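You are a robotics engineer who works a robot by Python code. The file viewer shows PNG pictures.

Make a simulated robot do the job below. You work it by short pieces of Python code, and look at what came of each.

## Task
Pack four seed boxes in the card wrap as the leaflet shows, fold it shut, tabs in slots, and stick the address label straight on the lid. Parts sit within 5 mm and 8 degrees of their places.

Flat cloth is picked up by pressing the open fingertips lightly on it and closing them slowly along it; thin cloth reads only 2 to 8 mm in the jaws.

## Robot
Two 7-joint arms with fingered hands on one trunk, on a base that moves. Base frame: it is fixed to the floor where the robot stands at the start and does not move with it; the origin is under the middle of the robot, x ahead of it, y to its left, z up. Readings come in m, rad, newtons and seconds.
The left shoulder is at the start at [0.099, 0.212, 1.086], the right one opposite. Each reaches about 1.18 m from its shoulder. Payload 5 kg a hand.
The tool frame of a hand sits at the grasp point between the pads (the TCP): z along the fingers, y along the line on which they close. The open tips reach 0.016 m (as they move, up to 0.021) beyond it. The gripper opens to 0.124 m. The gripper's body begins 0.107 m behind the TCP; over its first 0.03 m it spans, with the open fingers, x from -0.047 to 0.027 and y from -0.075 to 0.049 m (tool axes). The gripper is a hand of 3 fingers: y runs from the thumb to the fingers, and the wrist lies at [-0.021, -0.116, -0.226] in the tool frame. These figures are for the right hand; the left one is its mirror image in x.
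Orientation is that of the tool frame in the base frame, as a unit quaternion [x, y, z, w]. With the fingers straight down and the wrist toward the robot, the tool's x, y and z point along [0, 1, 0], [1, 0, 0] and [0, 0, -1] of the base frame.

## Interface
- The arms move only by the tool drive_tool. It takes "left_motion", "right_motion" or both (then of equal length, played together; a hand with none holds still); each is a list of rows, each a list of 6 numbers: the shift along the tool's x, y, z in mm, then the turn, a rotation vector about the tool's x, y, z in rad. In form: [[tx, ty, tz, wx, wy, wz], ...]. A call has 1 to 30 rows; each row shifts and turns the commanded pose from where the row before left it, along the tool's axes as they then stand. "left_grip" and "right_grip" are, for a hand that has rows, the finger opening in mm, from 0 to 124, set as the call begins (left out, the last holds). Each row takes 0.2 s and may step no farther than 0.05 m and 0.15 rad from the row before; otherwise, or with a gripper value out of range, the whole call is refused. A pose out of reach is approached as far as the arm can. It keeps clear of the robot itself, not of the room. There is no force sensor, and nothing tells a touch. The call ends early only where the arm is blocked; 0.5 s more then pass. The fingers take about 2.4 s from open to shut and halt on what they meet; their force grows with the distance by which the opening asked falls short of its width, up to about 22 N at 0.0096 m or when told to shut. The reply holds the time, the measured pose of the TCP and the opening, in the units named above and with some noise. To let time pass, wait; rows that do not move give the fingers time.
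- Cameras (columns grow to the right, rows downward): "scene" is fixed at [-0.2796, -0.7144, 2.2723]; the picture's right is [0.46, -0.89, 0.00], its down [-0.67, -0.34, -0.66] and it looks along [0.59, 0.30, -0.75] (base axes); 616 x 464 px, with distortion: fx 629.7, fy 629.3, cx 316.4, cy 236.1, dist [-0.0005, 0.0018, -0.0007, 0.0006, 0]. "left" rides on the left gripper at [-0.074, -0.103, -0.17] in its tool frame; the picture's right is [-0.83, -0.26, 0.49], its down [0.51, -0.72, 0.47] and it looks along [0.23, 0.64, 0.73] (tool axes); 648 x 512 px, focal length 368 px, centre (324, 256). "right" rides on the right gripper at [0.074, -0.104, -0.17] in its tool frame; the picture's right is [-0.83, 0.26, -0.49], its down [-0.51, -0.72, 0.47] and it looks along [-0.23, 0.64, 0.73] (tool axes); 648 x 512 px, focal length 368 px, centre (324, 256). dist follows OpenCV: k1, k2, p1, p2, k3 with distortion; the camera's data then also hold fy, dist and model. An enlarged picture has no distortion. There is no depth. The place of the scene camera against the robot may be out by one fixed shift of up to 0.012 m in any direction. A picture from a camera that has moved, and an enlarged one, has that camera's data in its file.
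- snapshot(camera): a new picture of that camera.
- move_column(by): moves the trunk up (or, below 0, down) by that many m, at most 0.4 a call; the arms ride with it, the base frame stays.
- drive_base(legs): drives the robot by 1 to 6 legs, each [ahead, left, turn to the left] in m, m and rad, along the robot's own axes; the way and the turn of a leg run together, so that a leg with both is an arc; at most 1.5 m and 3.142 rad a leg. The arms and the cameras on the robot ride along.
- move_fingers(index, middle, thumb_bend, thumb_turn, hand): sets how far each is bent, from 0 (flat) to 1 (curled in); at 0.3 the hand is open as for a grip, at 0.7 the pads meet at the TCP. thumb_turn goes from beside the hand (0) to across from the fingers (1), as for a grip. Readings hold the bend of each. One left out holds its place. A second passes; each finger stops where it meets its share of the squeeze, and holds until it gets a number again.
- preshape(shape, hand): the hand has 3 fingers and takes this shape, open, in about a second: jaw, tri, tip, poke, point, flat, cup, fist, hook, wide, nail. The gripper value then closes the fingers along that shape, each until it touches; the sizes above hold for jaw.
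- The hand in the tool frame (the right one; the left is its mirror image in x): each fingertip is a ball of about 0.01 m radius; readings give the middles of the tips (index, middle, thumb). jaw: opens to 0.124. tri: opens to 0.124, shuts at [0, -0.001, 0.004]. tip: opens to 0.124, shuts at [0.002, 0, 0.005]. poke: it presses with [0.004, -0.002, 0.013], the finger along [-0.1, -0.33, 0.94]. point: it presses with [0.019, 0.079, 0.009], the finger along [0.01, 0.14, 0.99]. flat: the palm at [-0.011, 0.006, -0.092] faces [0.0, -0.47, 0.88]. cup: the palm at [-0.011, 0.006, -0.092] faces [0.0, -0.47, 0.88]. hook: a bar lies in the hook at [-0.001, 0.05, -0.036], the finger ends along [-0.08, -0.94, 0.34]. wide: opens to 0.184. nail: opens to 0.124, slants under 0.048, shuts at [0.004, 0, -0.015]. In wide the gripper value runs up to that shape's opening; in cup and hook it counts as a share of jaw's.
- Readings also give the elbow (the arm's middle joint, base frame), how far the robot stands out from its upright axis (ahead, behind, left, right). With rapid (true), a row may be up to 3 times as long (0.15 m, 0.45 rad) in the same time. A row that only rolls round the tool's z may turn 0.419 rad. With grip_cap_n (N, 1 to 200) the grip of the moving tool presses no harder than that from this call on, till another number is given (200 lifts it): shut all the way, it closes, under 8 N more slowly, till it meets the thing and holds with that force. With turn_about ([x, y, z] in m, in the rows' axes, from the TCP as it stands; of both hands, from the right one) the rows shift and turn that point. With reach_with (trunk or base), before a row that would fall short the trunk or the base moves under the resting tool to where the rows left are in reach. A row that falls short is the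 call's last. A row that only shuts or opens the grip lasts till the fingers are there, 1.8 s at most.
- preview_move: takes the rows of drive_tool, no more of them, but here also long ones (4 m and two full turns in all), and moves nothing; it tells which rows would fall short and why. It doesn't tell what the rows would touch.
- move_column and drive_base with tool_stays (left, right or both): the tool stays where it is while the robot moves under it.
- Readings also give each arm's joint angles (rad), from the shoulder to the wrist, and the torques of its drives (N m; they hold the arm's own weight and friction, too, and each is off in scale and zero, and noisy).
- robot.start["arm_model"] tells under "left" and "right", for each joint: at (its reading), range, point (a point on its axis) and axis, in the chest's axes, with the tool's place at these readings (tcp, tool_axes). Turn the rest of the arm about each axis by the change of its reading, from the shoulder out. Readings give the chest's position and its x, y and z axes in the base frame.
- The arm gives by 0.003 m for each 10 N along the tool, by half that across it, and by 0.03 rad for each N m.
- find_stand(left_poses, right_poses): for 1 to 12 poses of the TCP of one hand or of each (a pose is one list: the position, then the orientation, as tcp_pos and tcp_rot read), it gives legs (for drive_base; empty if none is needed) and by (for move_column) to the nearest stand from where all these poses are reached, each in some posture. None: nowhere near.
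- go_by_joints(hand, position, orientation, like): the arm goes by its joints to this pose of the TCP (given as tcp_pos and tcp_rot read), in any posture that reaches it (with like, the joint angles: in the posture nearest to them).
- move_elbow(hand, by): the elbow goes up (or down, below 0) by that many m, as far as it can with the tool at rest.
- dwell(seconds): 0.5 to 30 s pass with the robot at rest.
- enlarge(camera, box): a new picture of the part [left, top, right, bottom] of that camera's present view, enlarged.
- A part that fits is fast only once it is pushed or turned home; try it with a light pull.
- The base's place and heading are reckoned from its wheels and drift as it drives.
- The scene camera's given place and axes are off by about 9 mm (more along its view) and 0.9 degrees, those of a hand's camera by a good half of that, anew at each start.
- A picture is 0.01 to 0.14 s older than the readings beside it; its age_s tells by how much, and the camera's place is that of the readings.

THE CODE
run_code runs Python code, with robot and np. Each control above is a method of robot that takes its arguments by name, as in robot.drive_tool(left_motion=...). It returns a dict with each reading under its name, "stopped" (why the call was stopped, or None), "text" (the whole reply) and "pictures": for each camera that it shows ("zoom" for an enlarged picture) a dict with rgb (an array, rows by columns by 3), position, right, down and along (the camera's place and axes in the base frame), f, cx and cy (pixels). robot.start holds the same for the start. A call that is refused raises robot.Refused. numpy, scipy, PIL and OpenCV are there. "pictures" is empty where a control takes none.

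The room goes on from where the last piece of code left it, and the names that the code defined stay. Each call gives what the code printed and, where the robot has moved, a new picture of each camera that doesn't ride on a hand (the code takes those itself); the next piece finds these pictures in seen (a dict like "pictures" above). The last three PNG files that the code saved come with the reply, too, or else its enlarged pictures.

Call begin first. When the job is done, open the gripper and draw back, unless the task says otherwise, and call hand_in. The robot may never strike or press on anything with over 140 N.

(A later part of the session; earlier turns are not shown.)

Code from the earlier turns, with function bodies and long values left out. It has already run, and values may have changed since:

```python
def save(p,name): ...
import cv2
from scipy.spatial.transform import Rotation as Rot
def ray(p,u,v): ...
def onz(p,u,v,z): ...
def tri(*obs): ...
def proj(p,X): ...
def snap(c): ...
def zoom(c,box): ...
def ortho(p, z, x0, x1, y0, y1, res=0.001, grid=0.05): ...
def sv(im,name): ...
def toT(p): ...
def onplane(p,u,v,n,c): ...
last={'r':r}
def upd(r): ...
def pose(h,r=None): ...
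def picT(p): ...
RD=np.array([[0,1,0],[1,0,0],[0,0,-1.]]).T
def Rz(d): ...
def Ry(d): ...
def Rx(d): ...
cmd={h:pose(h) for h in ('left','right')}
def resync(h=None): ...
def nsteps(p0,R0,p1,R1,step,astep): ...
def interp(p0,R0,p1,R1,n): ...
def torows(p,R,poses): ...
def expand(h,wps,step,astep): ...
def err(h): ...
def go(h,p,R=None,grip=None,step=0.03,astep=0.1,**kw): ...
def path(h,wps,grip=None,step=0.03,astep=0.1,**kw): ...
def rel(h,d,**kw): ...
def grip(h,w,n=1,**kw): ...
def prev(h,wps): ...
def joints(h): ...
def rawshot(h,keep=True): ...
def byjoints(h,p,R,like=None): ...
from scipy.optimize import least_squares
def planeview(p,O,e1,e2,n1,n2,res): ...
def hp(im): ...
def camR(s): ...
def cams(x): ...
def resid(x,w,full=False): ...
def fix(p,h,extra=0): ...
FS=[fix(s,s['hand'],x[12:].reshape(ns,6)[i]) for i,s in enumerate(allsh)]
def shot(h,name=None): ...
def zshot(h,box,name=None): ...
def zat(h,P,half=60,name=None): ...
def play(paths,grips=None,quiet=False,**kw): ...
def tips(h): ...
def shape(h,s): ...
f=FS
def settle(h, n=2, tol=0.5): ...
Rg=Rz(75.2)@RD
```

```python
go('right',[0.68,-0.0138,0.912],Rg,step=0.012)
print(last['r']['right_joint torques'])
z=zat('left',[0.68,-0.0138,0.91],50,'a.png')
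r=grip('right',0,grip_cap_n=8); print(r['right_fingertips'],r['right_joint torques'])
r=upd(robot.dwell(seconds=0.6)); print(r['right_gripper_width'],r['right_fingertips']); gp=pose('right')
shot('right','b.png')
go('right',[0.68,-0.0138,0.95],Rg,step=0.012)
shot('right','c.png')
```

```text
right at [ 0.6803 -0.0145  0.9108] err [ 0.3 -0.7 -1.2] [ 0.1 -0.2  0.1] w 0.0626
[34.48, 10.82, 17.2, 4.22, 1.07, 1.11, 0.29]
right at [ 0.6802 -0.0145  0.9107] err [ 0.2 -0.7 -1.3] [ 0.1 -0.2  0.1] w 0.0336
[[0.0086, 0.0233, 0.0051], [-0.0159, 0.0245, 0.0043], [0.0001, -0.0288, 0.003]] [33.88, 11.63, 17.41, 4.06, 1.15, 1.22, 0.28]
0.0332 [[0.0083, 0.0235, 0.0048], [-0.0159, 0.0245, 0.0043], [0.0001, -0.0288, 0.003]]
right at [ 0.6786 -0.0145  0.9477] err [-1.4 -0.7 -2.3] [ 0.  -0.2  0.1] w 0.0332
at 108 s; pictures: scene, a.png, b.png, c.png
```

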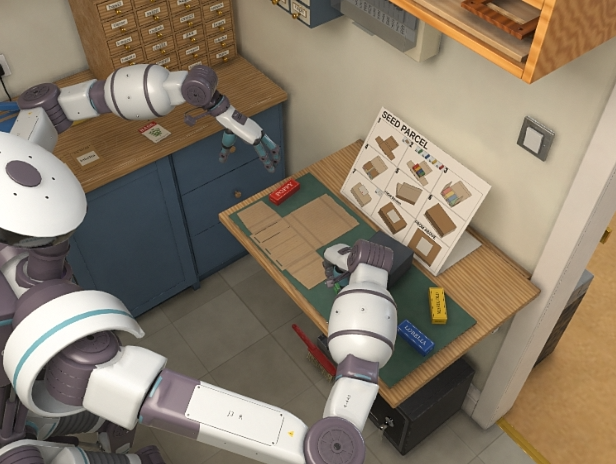

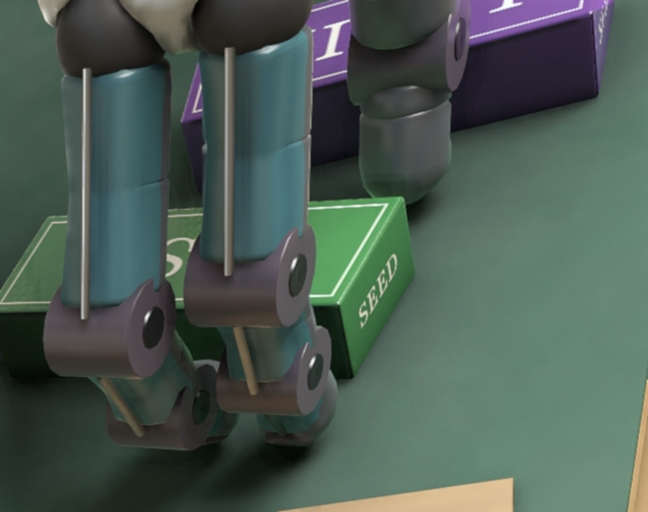

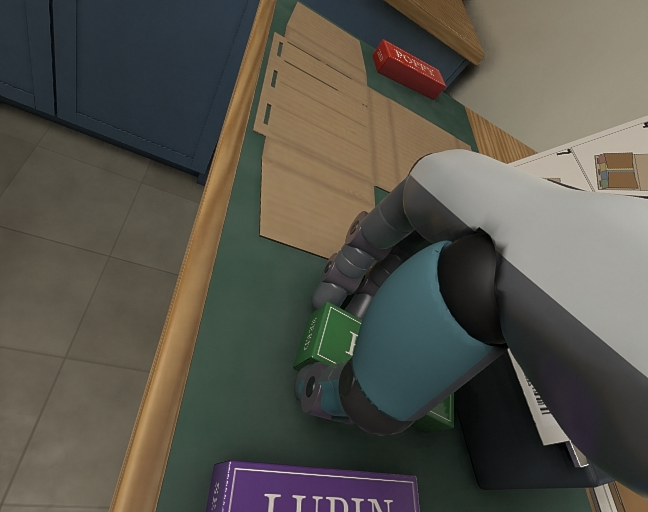

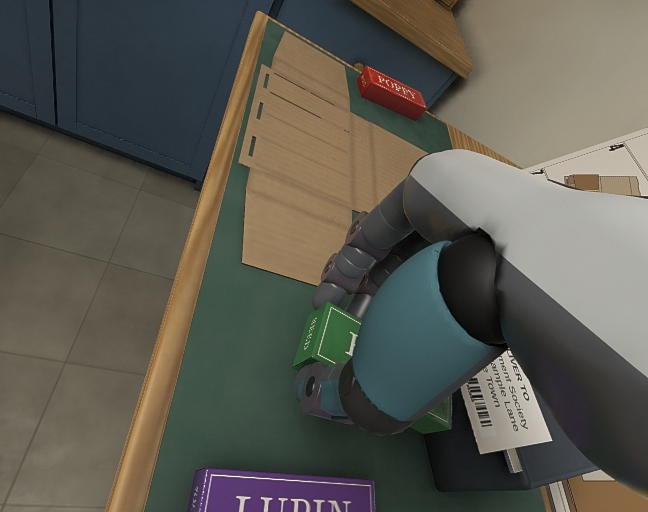

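```python
ZB=0.9153; ZC=0.8932
WYAW=0.4
def place(i): return np.array([0.6765,0.2295,0])+Rz(WYAW)@np.array([0,0.057-0.038*i,0])  # 0 red ... 3 green
def boxpts(c,yaw,ztop,L=0.1,W=0.036,H=0.024):
    R=Rz(yaw); return np.array([np.array([c[0],c[1],ztop])+R@np.array([a*L/2,b*W/2,-k*H]) for k in (0,1) for a,b in ((1,1),(1,-1),(-1,-1),(-1,1))])
def draw(p,P,edges=None,col=(255,0,255),im=None):
    im=np.ascontiguousarray(np.asarray(p['rgb']).astype(np.uint8)).copy() if im is None else im
    uv=np.round(proj(p,P)*16).astype(int)
    if edges is None:
        for q in uv: cv2.circle(im,tuple(map(int,q)),32,col,-1,cv2.LINE_AA,4)
    else:
        for a,b in edges: cv2.line(im,tuple(map(int,uv[a])),tuple(map(int,uv[b])),col,1,cv2.LINE_AA,4)
    return im
BE=[(0,1),(1,2),(2,3),(3,0),(0,4),(1,5),(2,6),(3,7),(4,5),(5,6),(6,7),(7,4)]
Rp=Rz(90+WYAW)@RD
c=place(3)
path('right',[([c[0],c[1],0.95],Rp),([c[0],c[1]+0.002,0.921],Rp)],step=0.02)
upd(robot.dwell(seconds=0.5)); p,R=pose('right'); print(p)
zt=ZB+p[2]-gp[0][2]
a=zat('left',[c[0],c[1],0.91],65); sv(draw(a,boxpts(c,WYAW,zt),BE),'a.png')
b=zshot('right',[240,270,480,460]); sv(draw(b,boxpts(c,WYAW,zt),BE),'b.png')
sv(ortho(a,zt,0.61,0.75,0.12,0.24,0.0002,0.01),'c.png')
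```

```text
right at [0.6765 0.1732 0.9201] err [-0.4 -1.3 -0.9] [ 0.1  0.  -0.1] w 0.0332
[0.6763 0.1728 0.9202]
at 111 s; pictures: scene, a.png, b.png, c.png
```

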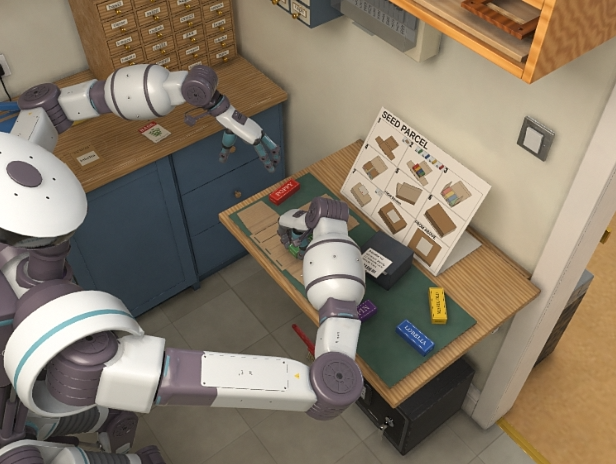

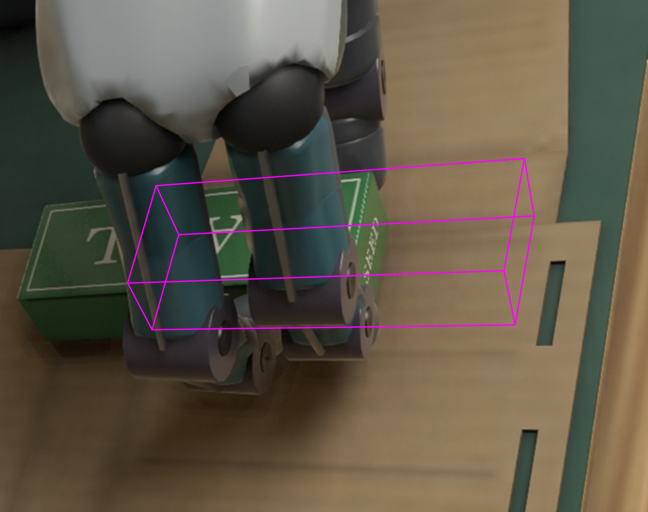

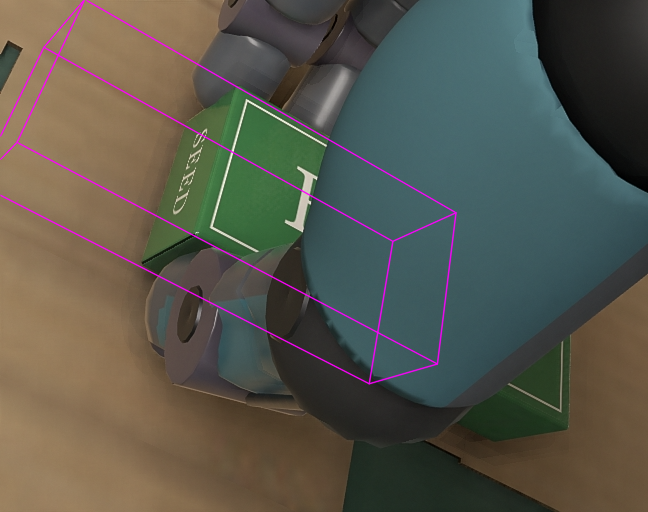

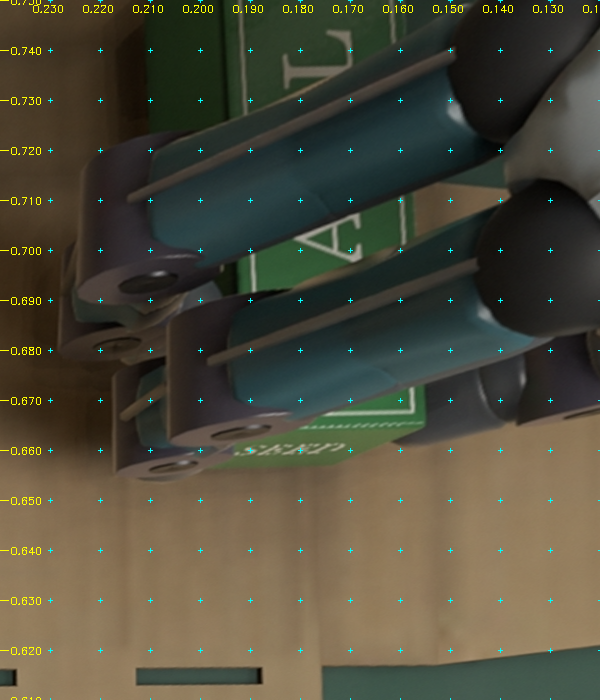

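```python
print('before closing: near corners',onz(z,404,197,ZB),onz(z,338,305,ZB),'flap corner',onz(z,513,479,ZC),'purple',onz(z,597,97,0.891))
print('now',tri((a,373,171),(b,196,236)),onz(a,373,171,zt),onz(a,46,205,zt),onz(a,19,298,zt),onz(b,236,87,zt),onz(b,196,236,zt),onz(b,570,430,zt))
rel('right',[-0.0385,-0.001,0.0],step=0.015)
upd(robot.dwell(seconds=0.5)); p,R=pose('right'); print(p)
zt=ZB+p[2]-gp[0][2]
a=zat('left',[c[0],c[1],0.91],65); sv(draw(a,boxpts(c,WYAW,zt),BE),'a.png')
b=zshot('right',[240,270,480,460]); sv(draw(b,boxpts(c,WYAW,zt),BE),'b.png')
sv(ortho(a,zt,0.61,0.75,0.12,0.24,0.0002,0.01),'c.png')
```

```text
before closing: near corners [ 0.6632 -0.0245  0.9153] [0.6729 0.0104 0.9153] flap corner [0.6313 0.0541 0.8932] purple [ 0.629  -0.0797  0.891 ]
now (array([0.6657, 0.1545, 0.9245]), [1.2, 1.2]) [0.6644 0.1551 0.9247] [0.7617 0.1598 0.9247] [0.7604 0.1955 0.9247] [0.6652 0.1902 0.9247] [0.6669 0.1545 0.9247] [0.764  0.1559 0.9247]
right at [0.6375 0.1709 0.9201] err [-0.9 -2.6 -0.9] [ 0.  -0.1 -0.1] w 0.0332
[0.6377 0.1711 0.92  ]
at 113 s; pictures: scene, a.png, b.png, c.png
```

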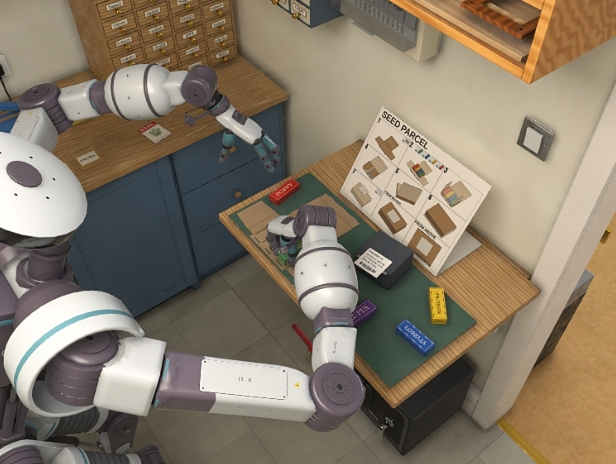

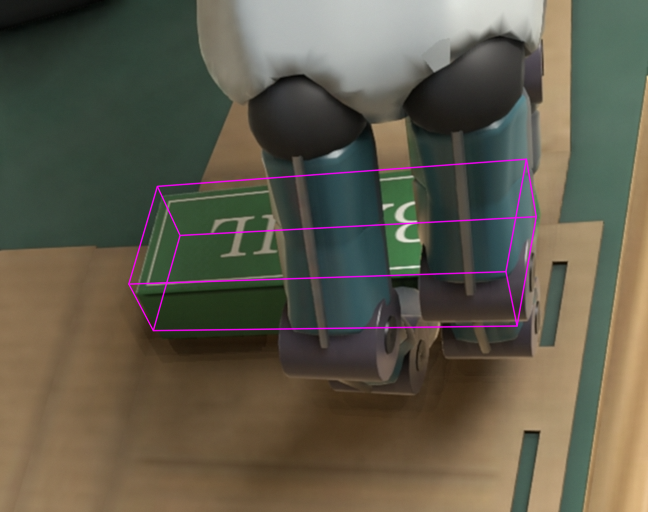

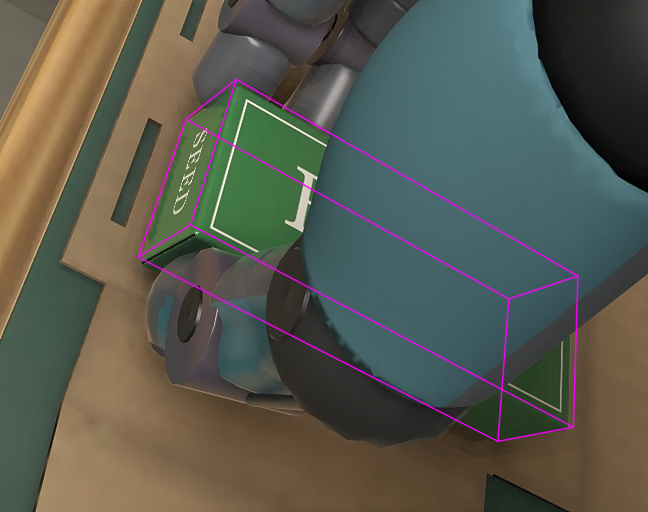

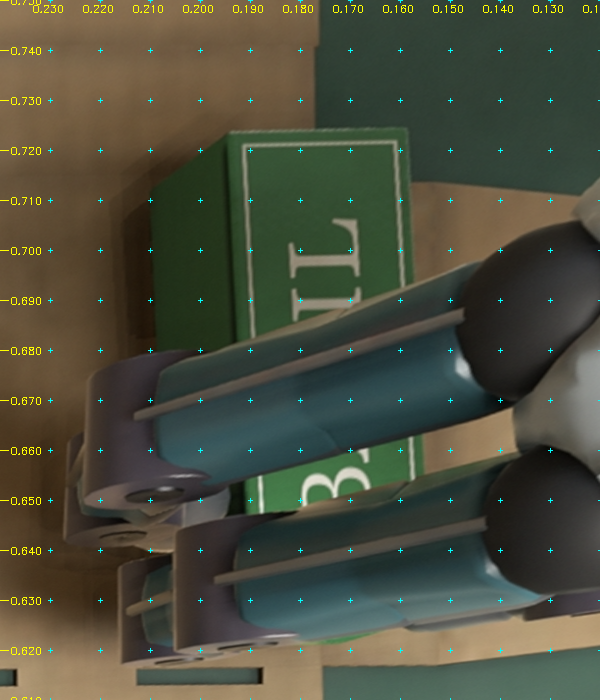

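```python
BL=np.array([[a_*0.05,b_*0.018,-k*0.024] for k in (0,1) for a_,b_ in ((1,1),(1,-1),(-1,-1),(-1,1))])
def fitbox(obs_,c0,yaw0=0):
    def f_(q):
        P=q[:3]+BL@Rot.from_rotvec(q[3:]).as_matrix().T
        return np.concatenate([(proj(p_,P[i])[0]-uv)/p_['f']*np.linalg.norm(P[i]-p_['position'])*1000 for p_,i,uv in obs_])
    s=least_squares(f_,np.r_[c0,0,0,np.radians(yaw0)],x_scale=0.001); print('fit',s.x[:3],np.degrees(s.x[3:]),'res mm',np.round(s.fun,1)); return s.x[:3],Rot.from_rotvec(s.x[3:]).as_matrix()
bc,bR=fitbox([(a,1,(160,197)),(a,0,(137,293)),(a,4,(168,338)),(b,3,(236,87)),(b,2,(196,236)),(b,6,(142,264)),(b,1,(570,430)),(b,5,(497,441))],[c[0],c[1],zt])
print(c,zt)
```

```text
fit [0.6769 0.1714 0.9247] [-2.6154  3.5176  2.8695] res mm [-1.2 -1.3 -0.7  0.1 -1.2 -0.6 -0.1 -0.5  0.7 -0.2 -0.9  1.1 -0.5 -1.4 -2.2  0.1]
[0.6769 0.1725 0.    ] 0.9245000000000001
at 113 s; pictures: none, as the robot has not moved
```

```python
def rotabout(h,P,dR,d=(0,0,0),**kw):
    p,R=cmd[h]; P=np.array(P); return go(h,P+dR@(p-P)+np.array(d),dR@R,**kw)
rotabout('right',bc,Rz(-1.5)@Ry(-3)@Rx(1),d=[0,0.0003,-0.003])
rel('right',[0,0,-0.0045],step=0.002)
upd(robot.dwell(seconds=0.5)); print(pose('right')[0])
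ZT=0.9170
a=zat('left',[c[0],c[1],0.91],65); sv(draw(a,boxpts(c,WYAW,ZT),BE),'a.png')
b=zshot('right',[240,270,480,460]); sv(draw(b,boxpts(c,WYAW,ZT),BE),'b.png')
sv(ortho(a,ZT,0.61,0.75,0.12,0.24,0.0002,0.01),'c.png')
```

```text
right at [0.6387 0.1749 0.9152] err [-0.   0.1 -0.8] [-0.2 -0.1  0. ] w 0.0332
right at [0.6381 0.174  0.9126] err [-0.6 -0.9  1.1] [-0.2 -0.1  0. ] w 0.0332
[0.6382 0.1741 0.9126]
at 115 s; pictures: scene, a.png, b.png, c.png
```

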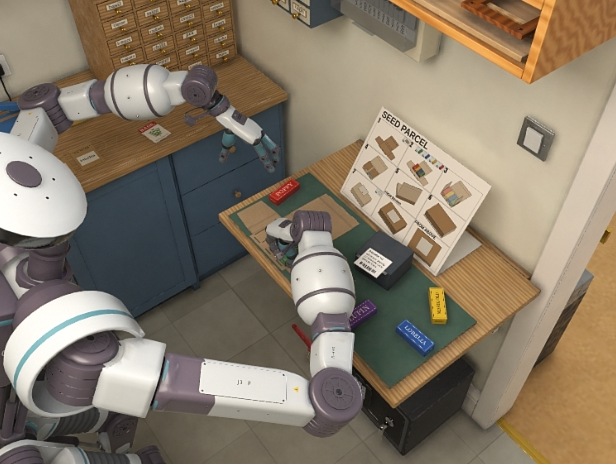

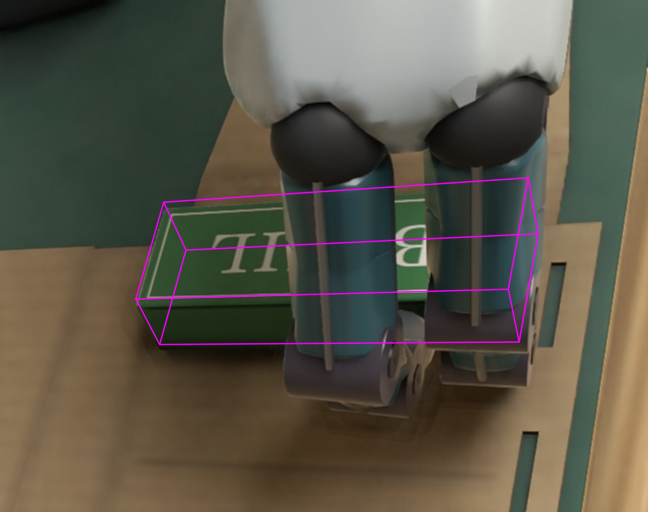

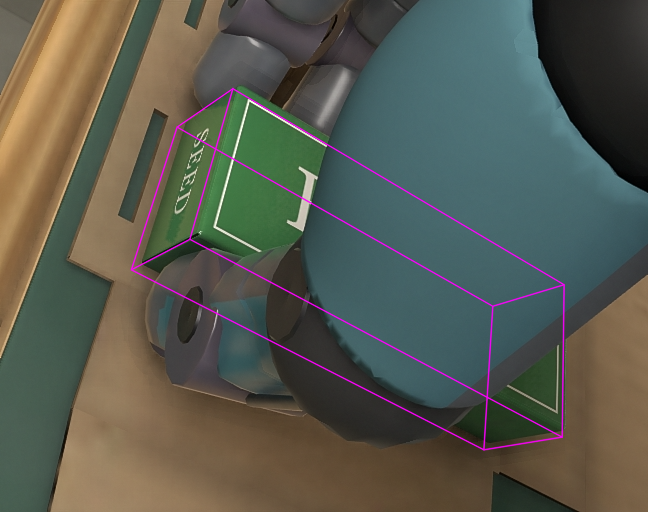

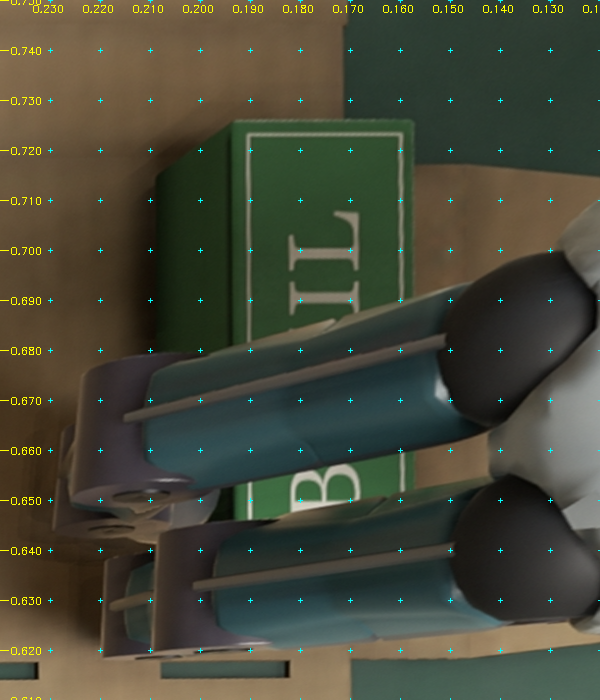

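```python
rel('right',[-0.0003,-0.001,0.0])
grip('right',58,n=5)
rel('right',[0,0,0.06],step=0.015)
go('right',[0.70,-0.08,1.06],Rz(20)@RD,grip=124)
a=zat('left',[0.68,0.23,0.9],95)
sv(ortho(a,ZT,0.60,0.76,0.12,0.32,0.0002,0.01),'a.png');sv(ortho(a,ZC,0.60,0.76,0.12,0.32,0.0002,0.01),'b.png')
```

```text
right at [0.6378 0.1738 0.9125] err [-0.6 -0.1  1. ] [-0.2 -0.1  0. ] w 0.0332
right at [0.6374 0.1738 0.9104] err [-1.  -0.  -1.1] [-0.1  0.   0.2] w 0.0566
right at [0.638  0.1752 0.9686] err [-0.4  1.3 -2.9] [-0.2 -0.1  0.2] w 0.0582
right at [ 0.7013 -0.0802  1.0586] err [ 1.3 -0.2 -1.4] [ 0.1 -0.  -0.2] w 0.1223
at 122 s; pictures: scene, a.png, b.png
```

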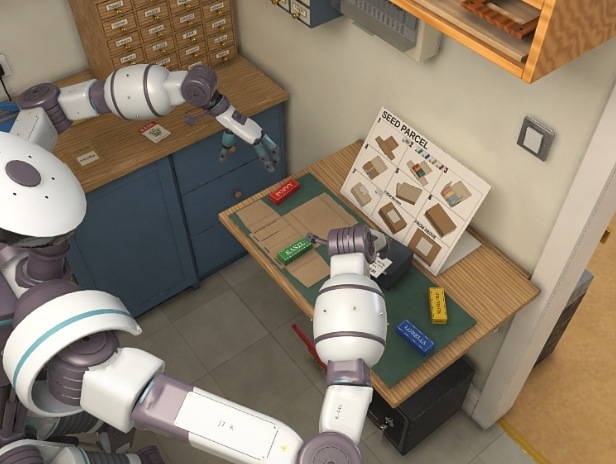

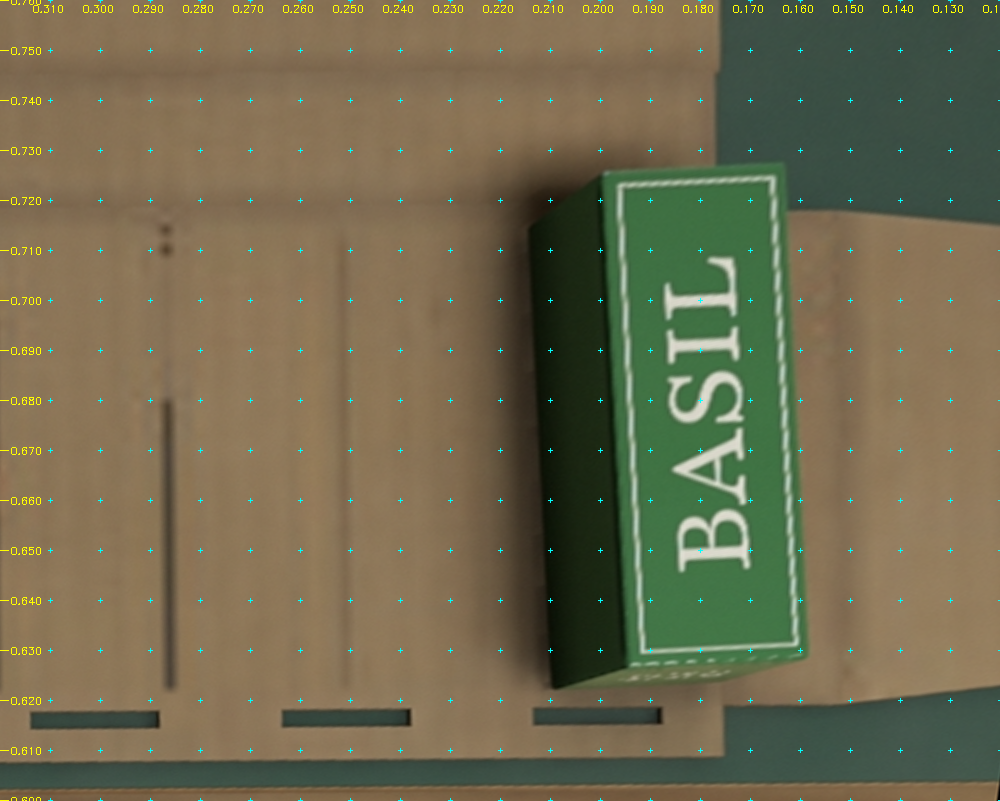

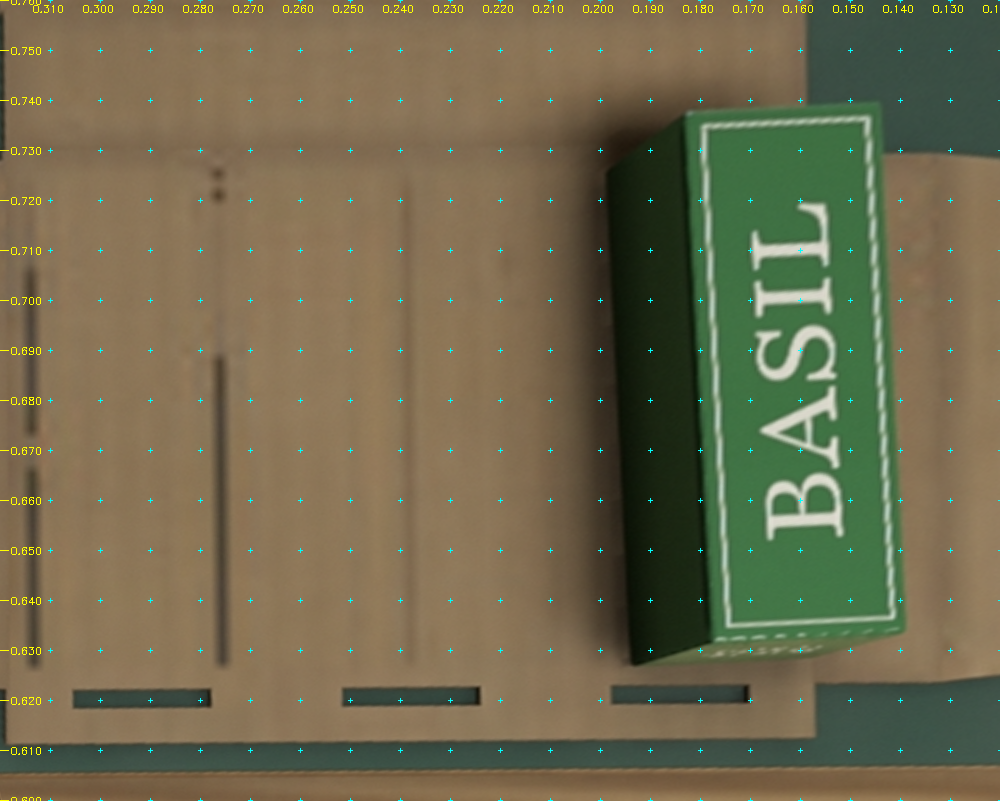

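```python
def slots(p,guess=(0.6205,0.238),show=None):
    res=0.0002; x0,x1,y0,y1=guess[0]-0.02,guess[0]+0.02,guess[1]-0.1,guess[1]+0.1
    im=ortho(p,ZC,x0,x1,y0,y1,res,0).astype(float)
    d=im[...,0]-im[...,1]*0.6-im[...,2]*0.2
    thr=0.5*(np.percentile(d,2)+np.percentile(d,70))
    n,lab,st,ce=cv2.connectedComponentsWithStats((d<thr).astype(np.uint8))
    out=[(x1-ce[i][1]*res,y1-ce[i][0]*res,st[i,2]*res,st[i,3]*res) for i in range(1,n) if 0.022<st[i,2]*res<0.033 and st[i,3]*res<0.008]
    out=np.array(sorted(out,key=lambda t:-t[1]))
    if show: sv(im.astype(np.uint8),show)
    return out
def wrappose(p,guess=None):
    global WC,WYAW
    s=slots(p,guess or (WC[0],WC[1])); print(s)
    assert len(s)==3
    WC=np.r_[s[:,:2].mean(0),0]; d=s[0,:2]-s[2,:2]; WYAW=np.degrees(np.arctan2(-d[0],d[1])); print('wrap',WC,WYAW)
def W(a,b,z=0): return WC+Rz(WYAW)@np.array([a,b,z])     # a: from the slot line, b: left of the middle
def place(i): return W(0.056,0.057-0.038*i)
WC=np.array([0.6205,0.23,0]); wrappose(FS[5]); wrappose(FS[11]); wrappose(a)
Rb=Rz(-86.3)@RD
print(prev('right',[([0.7515,-0.2388,1.02],Rb),([0.7515,-0.2388,0.913],Rb)]))
print(prev('right',[([0.8658,-0.2037,1.02],Rz(51)@RD),([0.8658,-0.2037,0.913],None)]))
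go('right',[0.72,-0.22,1.05],Rz(-30)@RD); joints('right')
b=shot('right','a.png'); sv(ortho(b,ZB,0.70,0.92,-0.32,-0.12,0.00025,0.02),'b.png')
```

```text
[[0.6203 0.2836 0.0272 0.0036]
 [0.6207 0.2295 0.0268 0.0034]
 [0.6211 0.1755 0.0266 0.0038]]
wrap [0.6207 0.2295 0.    ] 0.42097929498880693
[[0.6203 0.2832 0.0272 0.004 ]
 [0.6208 0.229  0.0274 0.0038]
 [0.6212 0.1752 0.0274 0.004 ]]
wrap [0.6207 0.2292 0.    ] 0.4433227584699279
[[0.6203 0.2916 0.0272 0.0036]
 [0.6207 0.2378 0.0272 0.0034]
 [0.6212 0.184  0.0272 0.0036]]
wrap [0.6207 0.2378 0.    ] 0.4727513553647986
every row is in reach
right fingertips at the last pose, as now bent (base frame): [[0.571, -0.594, 0.908], [0.546, -0.588, 0.909], [0.612, -0.458, 0.911]]
every row is in reach
right fingertips at the last pose, as now bent (base frame): [[0.763, -0.502, 0.907], [0.777, -0.523, 0.908], [0.64, -0.574, 0.911]]
right at [ 0.7204 -0.2195  1.0511] err [0.4 0.5 1.1] [ 0.   0.3 -0.2] w 0.1223
right [1.649, 1.129, -1.096, 1.939, 0.864, -1.574, 1.25] elbow [ 0.2797 -0.4602  1.1967]
at 125 s; pictures: scene, a.png, b.png
```

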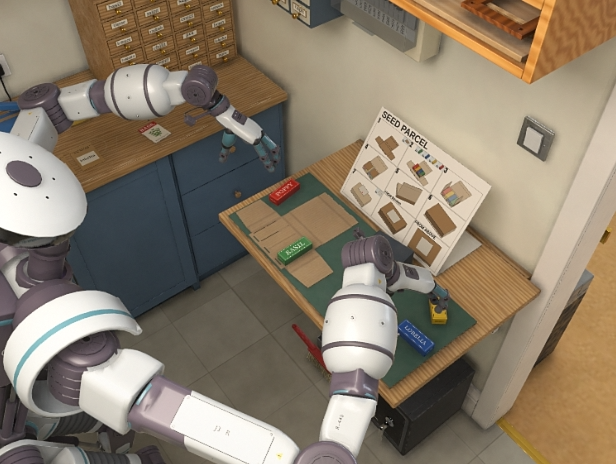

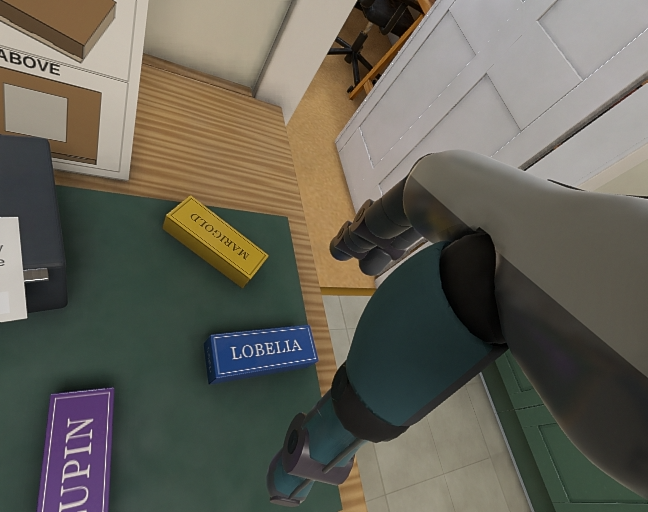

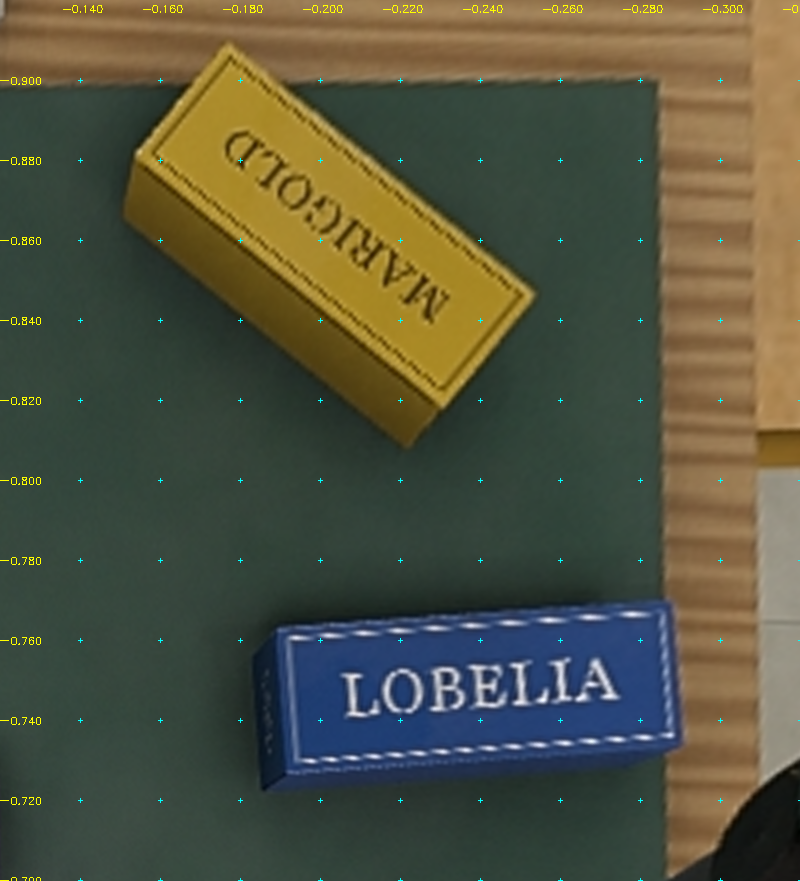

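```python
bc=np.array([0.750,-0.2394,0]); Rb=Rz(-86.2)@RD
g=bc+Rb@np.array([0.003,0,0])
go('right',[g[0],g[1],1.0],Rb,grip=124); joints('right')
go('right',[g[0],g[1],0.95],Rb)
b=shot('right'); sv(draw(b,boxpts(bc,-86.2,ZB),BE),'a.png')
go('right',[g[0],g[1],0.9145],Rb,step=0.01)
upd(robot.dwell(seconds=0.5)); print(pose('right')[0],tips('right'))
b=shot('right'); sv(draw(b,boxpts(bc,-86.2,ZB),BE),'b.png')
```

```text
right at [ 0.751  -0.2387  0.9994] err [-2.   0.5 -0.6] [-0.1  0.1 -0. ] w 0.1223
right [1.796, 0.897, -1.347, 1.634, 0.892, -2.012, 2.098] elbow [ 0.3727 -0.3928  1.2036]
right at [ 0.753  -0.2398  0.9506] err [-0.  -0.6  0.6] [-0.1 -0.  -0.1] w 0.1223
right at [ 0.7535 -0.2376  0.9133] err [ 0.5  1.6 -1.2] [-0.1 -0.  -0.1] w 0.1223
[ 0.7533 -0.2374  0.913 ] [[ 0.7662 -0.3054  0.9079]
 [ 0.7427 -0.3095  0.9086]
 [ 0.7485 -0.1647  0.9109]]
at 130 s; pictures: scene, a.png, b.png
```

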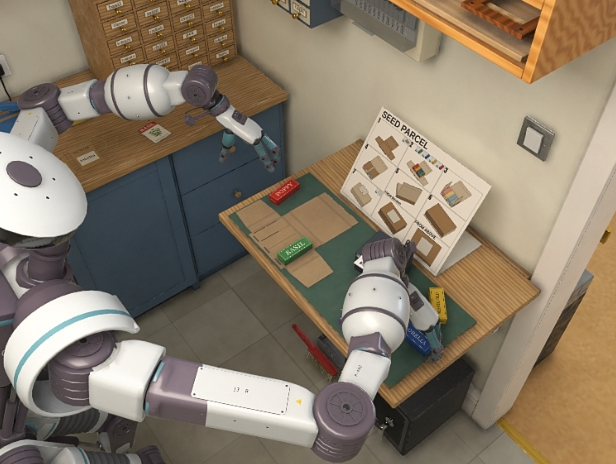

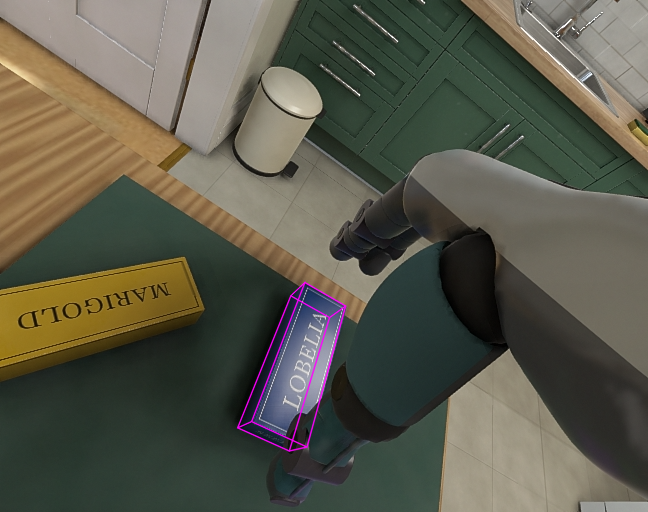

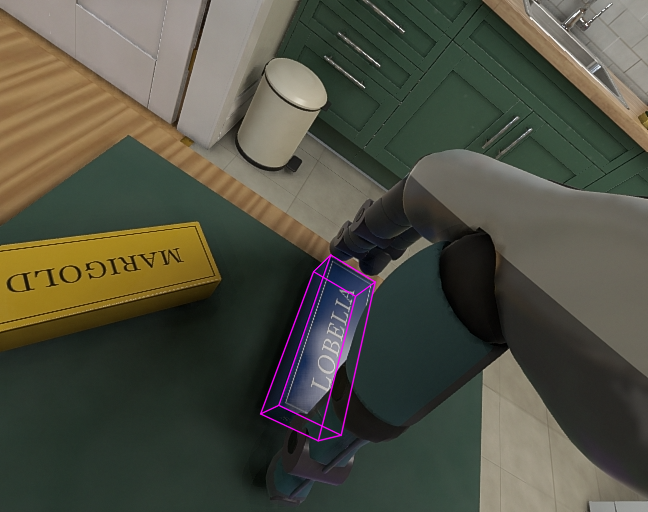

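```python
r=grip('right',0,grip_cap_n=8); r=upd(robot.dwell(seconds=0.6)); print(r['right_gripper_width'],r['right_fingertips']); gp=pose('right')
rel('right',[0,0,0.03],step=0.01)
b=shot('right','a.png')
assert 0.09<last['r']['right_gripper_width']<0.105
c=place(2); Rp=Rz(WYAW)@RD; g=c+Rp@np.array([0.003,0,0])
path('right',[([0.74,-0.235,1.0],None),([0.66,-0.1,1.0],Rz(-30)@RD),([g[0],g[1],0.99],Rp),([g[0],g[1],0.948],Rp)],step=0.025)
upd(robot.dwell(seconds=0.5)); p,R=pose('right'); print(p,c)
zt=ZB+p[2]-gp[0][2]
a=zat('left',[c[0],c[1],0.92],80); sv(draw(a,boxpts(c,WYAW,zt),BE),'b.png')
b=zshot('right',[200,230,480,450]); sv(draw(b,boxpts(c,WYAW,zt),BE),'c.png')
```

```text
right at [ 0.7533 -0.2373  0.913 ] err [ 0.3  1.9 -1.5] [-0.1 -0.  -0.1] w 0.0945
0.0946 [[0.0091, 0.0562, 0.0052], [-0.0163, 0.0576, 0.0059], [0.0005, -0.0586, 0.0035]]
right at [ 0.7515 -0.2379  0.9432] err [-1.5  1.3 -1.3] [-0.1 -0.  -0.1] w 0.0946
right at [0.6768 0.2222 0.9463] err [-0.  -0.1 -1.7] [ 0.1 -0.2 -0.2] w 0.0946
[0.6769 0.2219 0.9462] [0.6769 0.2193 0.    ]
at 140 s; pictures: scene, a.png, b.png, c.png
```

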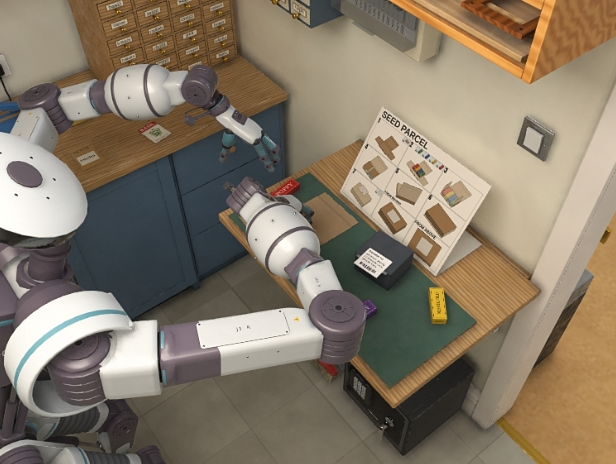

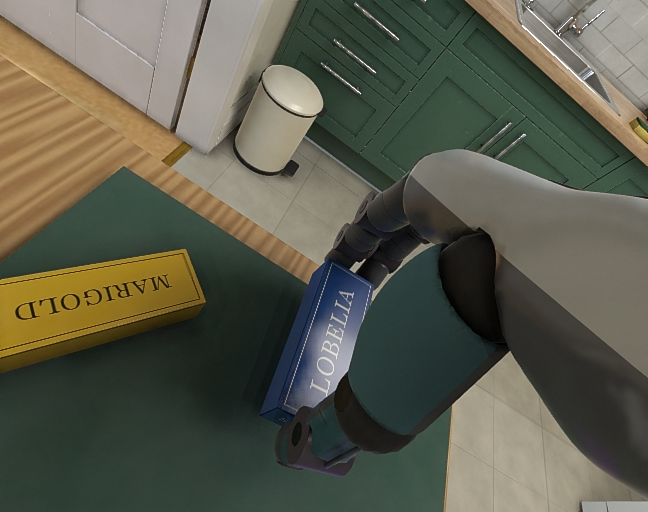

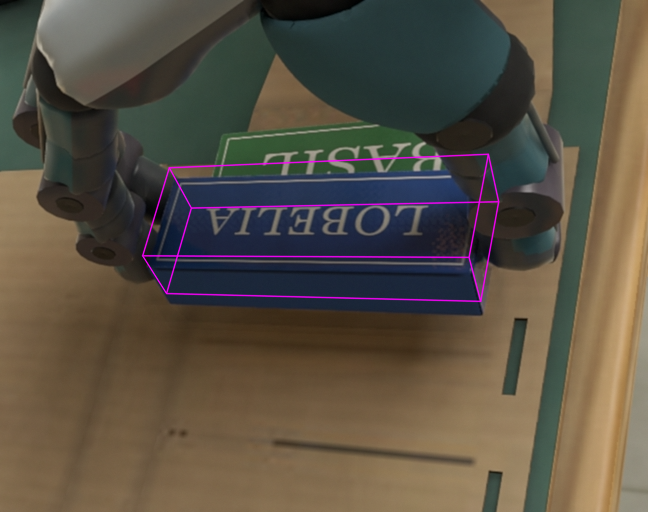

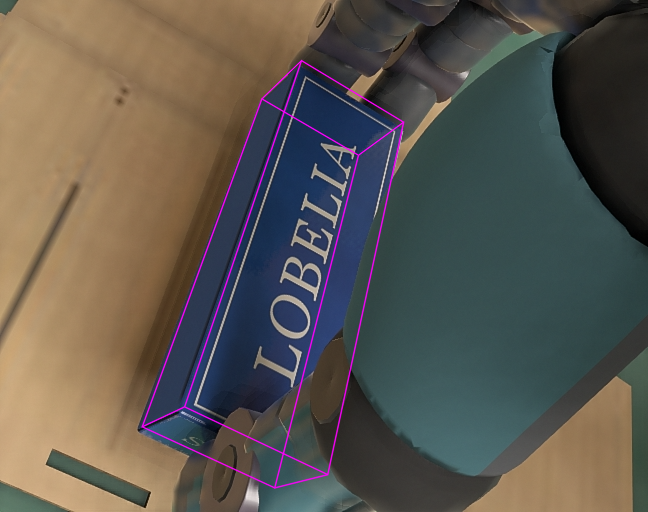

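```python
BL[:,0]=np.sign(BL[:,0])*0.0492
bc,bR=fitbox([(a,0,(144,269)),(a,3,(467,271)),(a,4,(168,304)),(a,7,(482,315)),(a,1,(169,178)),(b,0,(302,63)),(b,1,(404,126)),(b,3,(180,406)),(b,7,(138,430))],[c[0],c[1],zt])
print(c,zt)
print('left cam card pts',onz(a,515,357,ZC),onz(a,473,461,ZC),onz(a,172,433,ZC),onz(a,182,433,ZC))
print('right cam card pts',onz(b,99,478,ZC),onz(b,122,91,ZC),onz(b,119,99,ZC), onz(b,75,185,ZC), onz(a,274,442,ZC))
```

```text
fit [0.6775 0.2194 0.9433] [-0.3954 -2.2678  1.4258] res mm [ 0.8 -2.   0.4 -0.8 -0.2 -1.5 -2.  -1.5  0.7 -1.1 -2.9  0.7 -2.9 -0.5 -1.1  0.6 -0.2 -1.5]
[0.6769 0.2193 0.    ] 0.9484999999999999
left cam card pts [0.6205 0.2382 0.8932] [0.627  0.2752 0.8932] [0.7249 0.2767 0.8932] [0.7213 0.2763 0.8932]
right cam card pts [0.6206 0.2334 0.8932] [0.7253 0.2729 0.8932] [0.7221 0.2726 0.8932] [0.6885 0.2724 0.8932] [0.6884 0.276  0.8932]
at 140 s; pictures: none, as the robot has not moved
```

```python
def shifted(p,d): q=dict(p); q['position']=p['position']+np.array(d); return q
b2=shifted(b,[0,0.0040,0])
bc,bR=fitbox([(a,0,(144,269)),(a,3,(467,271)),(a,4,(168,304)),(a,7,(482,315)),(a,1,(169,178)),(b2,0,(302,63)),(b2,1,(404,126)),(b2,3,(180,406)),(b2,7,(138,430))],[c[0],c[1],zt])
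joints('right')
rel('right',[0,-0.0025,-0.012],step=0.004)
upd(robot.dwell(seconds=0.5)); p,R=pose('right'); print(p,c)
zt=ZB+p[2]-gp[0][2]
a=zat('left',[c[0],c[1],0.92],80); sv(draw(a,boxpts(c,WYAW,zt,L=0.0985),BE),'b.png')
b=zshot('right',[200,230,480,450]); sv(draw(b,boxpts(c,WYAW,zt,L=0.0985),BE),'c.png')
```

```text
fit [0.6754 0.2242 0.9493] [-0.7295 -0.0307  0.3218] res mm [ 0.  -0.8  0.3 -0.   0.1 -0.2 -0.7 -0.4  0.6 -0.5 -1.2  0.1 -0.7 -0.3 -0.1  0.2  0.1 -0.6]
right [1.885, 0.497, -1.621, 1.948, 0.775, -1.461, 1.534] elbow [ 0.4821 -0.2352  1.2016]
right at [0.6759 0.2208 0.9347] err [-0.9  1.  -1.3] [-0.3  0.  -0.3] w 0.0946
[0.6758 0.221  0.9348] [0.6769 0.2193 0.    ]
at 142 s; pictures: scene, b.png, c.png
```

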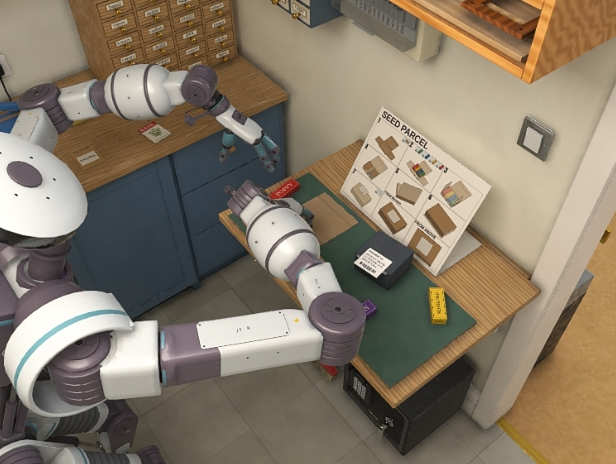

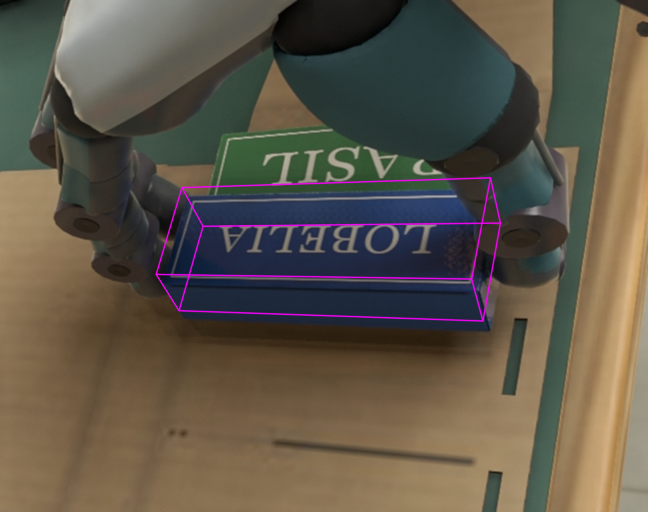

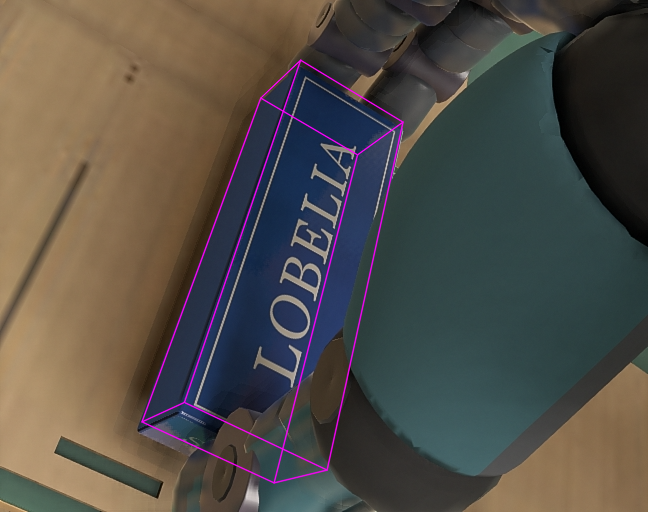

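```python
rel('right',[0.0015,-0.002,-0.017],step=0.004)
upd(robot.dwell(seconds=0.5)); p,R=pose('right'); print(p,c)
zt=ZB+p[2]-gp[0][2]; print(zt)
a=zat('left',[c[0],c[1],0.91],70); sv(draw(a,boxpts(c,WYAW,zt,L=0.0985),BE),'b.png')
b=zshot('right',[200,230,480,450]); sv(draw(b,boxpts(c,WYAW,zt,L=0.0985),BE),'c.png')
sv(ortho(a,zt,0.61,0.75,0.15,0.27,0.0002,0.01),'a.png')
```

```text
right at [0.6776 0.219  0.9179] err [-0.7  1.2 -1.1] [-0.3  0.  -0.3] w 0.0945
[0.6778 0.2188 0.918 ] [0.6769 0.2193 0.    ]
0.9202999999999999
at 144 s; pictures: scene, b.png, c.png, a.png
```

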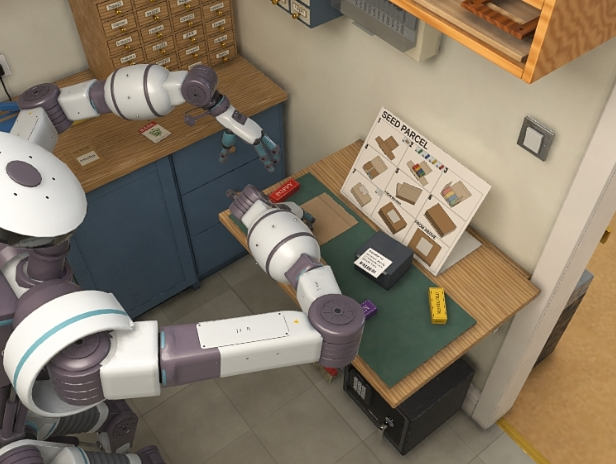

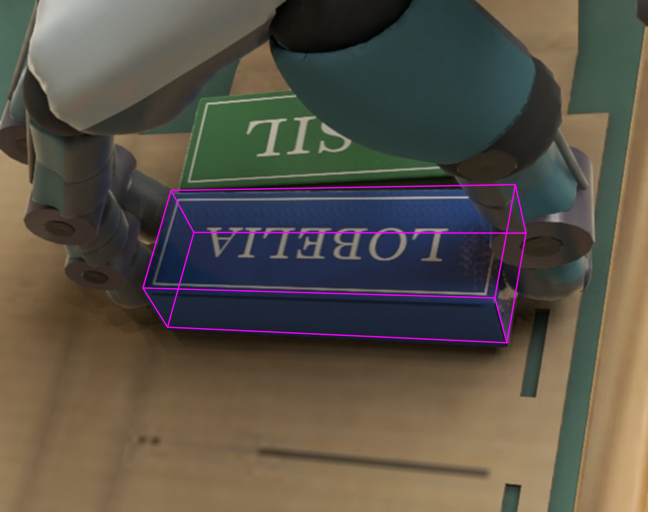

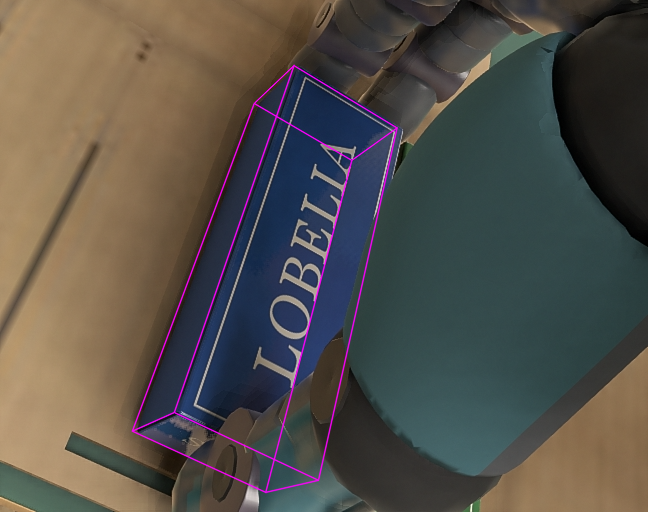

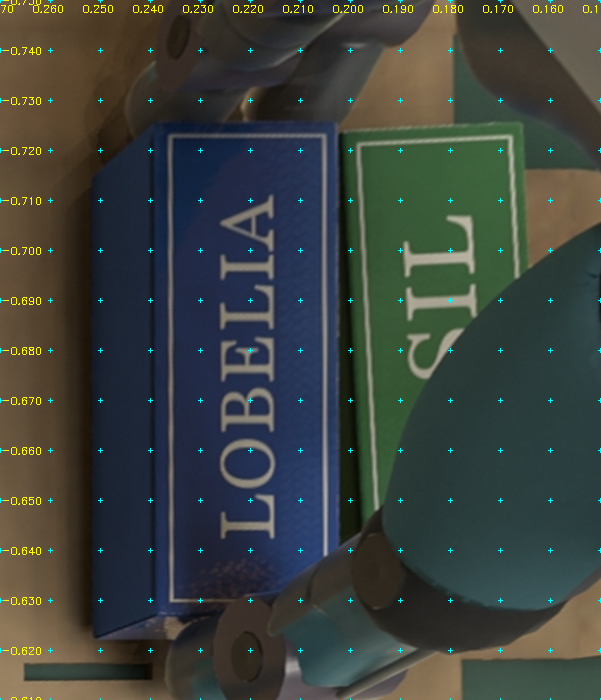

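```python
rel('right',[0,-0.0007,-0.0027],step=0.002)
r=grip('right',118,n=4); print(tips('right'))
rel('right',[0,0,0.075],step=0.015)
Ry_=Rz(51)@RD; yc=np.array([0.8645,-0.2035,0]); g=yc+Ry_@np.array([0.003,0,0])
path('right',[([0.72,-0.1,1.04],Rz(20)@RD),([g[0],g[1],1.03],Ry_)],grip=124)
a=zat('left',[0.68,0.23,0.9],95); wrappose(a)
sv(ortho(a,ZT,0.60,0.76,0.12,0.32,0.0002,0.01),'a.png')
b=shot('right'); sv(draw(b,boxpts(yc,51,ZB,L=0.0985),BE),'b.png')
```

```text
right at [0.6763 0.2177 0.9146] err [-2.   0.6 -1.7] [-0.3  0.  -0.3] w 0.0945
right at [0.6764 0.2178 0.9147] err [-2.   0.8 -1.6] [-0.3  0.  -0.3] w 0.1162
[[0.7442 0.227  0.9097]
 [0.7453 0.2026 0.9095]
 [0.6057 0.218  0.9109]]
right at [0.6777 0.2192 0.9906] err [-0.6  2.1 -0.7] [-0.2 -0.  -0.2] w 0.1162
right at [ 0.8633 -0.2013  1.0288] err [ 1.1  0.3 -1.2] [-0.1  0.   0.1] w 0.1183
[[0.6202 0.2916 0.0268 0.0032]
 [0.6207 0.2375 0.027  0.0034]
 [0.6375 0.2045 0.0322 0.0066]
 [0.6211 0.1838 0.027  0.0034]
 [0.6384 0.1587 0.0326 0.0056]]
Traceback (most recent call last):
  File "code35", line 7, in <module>
    a=zat('left',[0.68,0.23,0.9],95); wrappose(a)
                                      ~~~~~~~~^^^
  File "code29", line 15, in wrappose
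    assert len(s)==3
           ^^^^^^^^^
AssertionError
at 153 s; pictures: scene, 201_zoom.png
```

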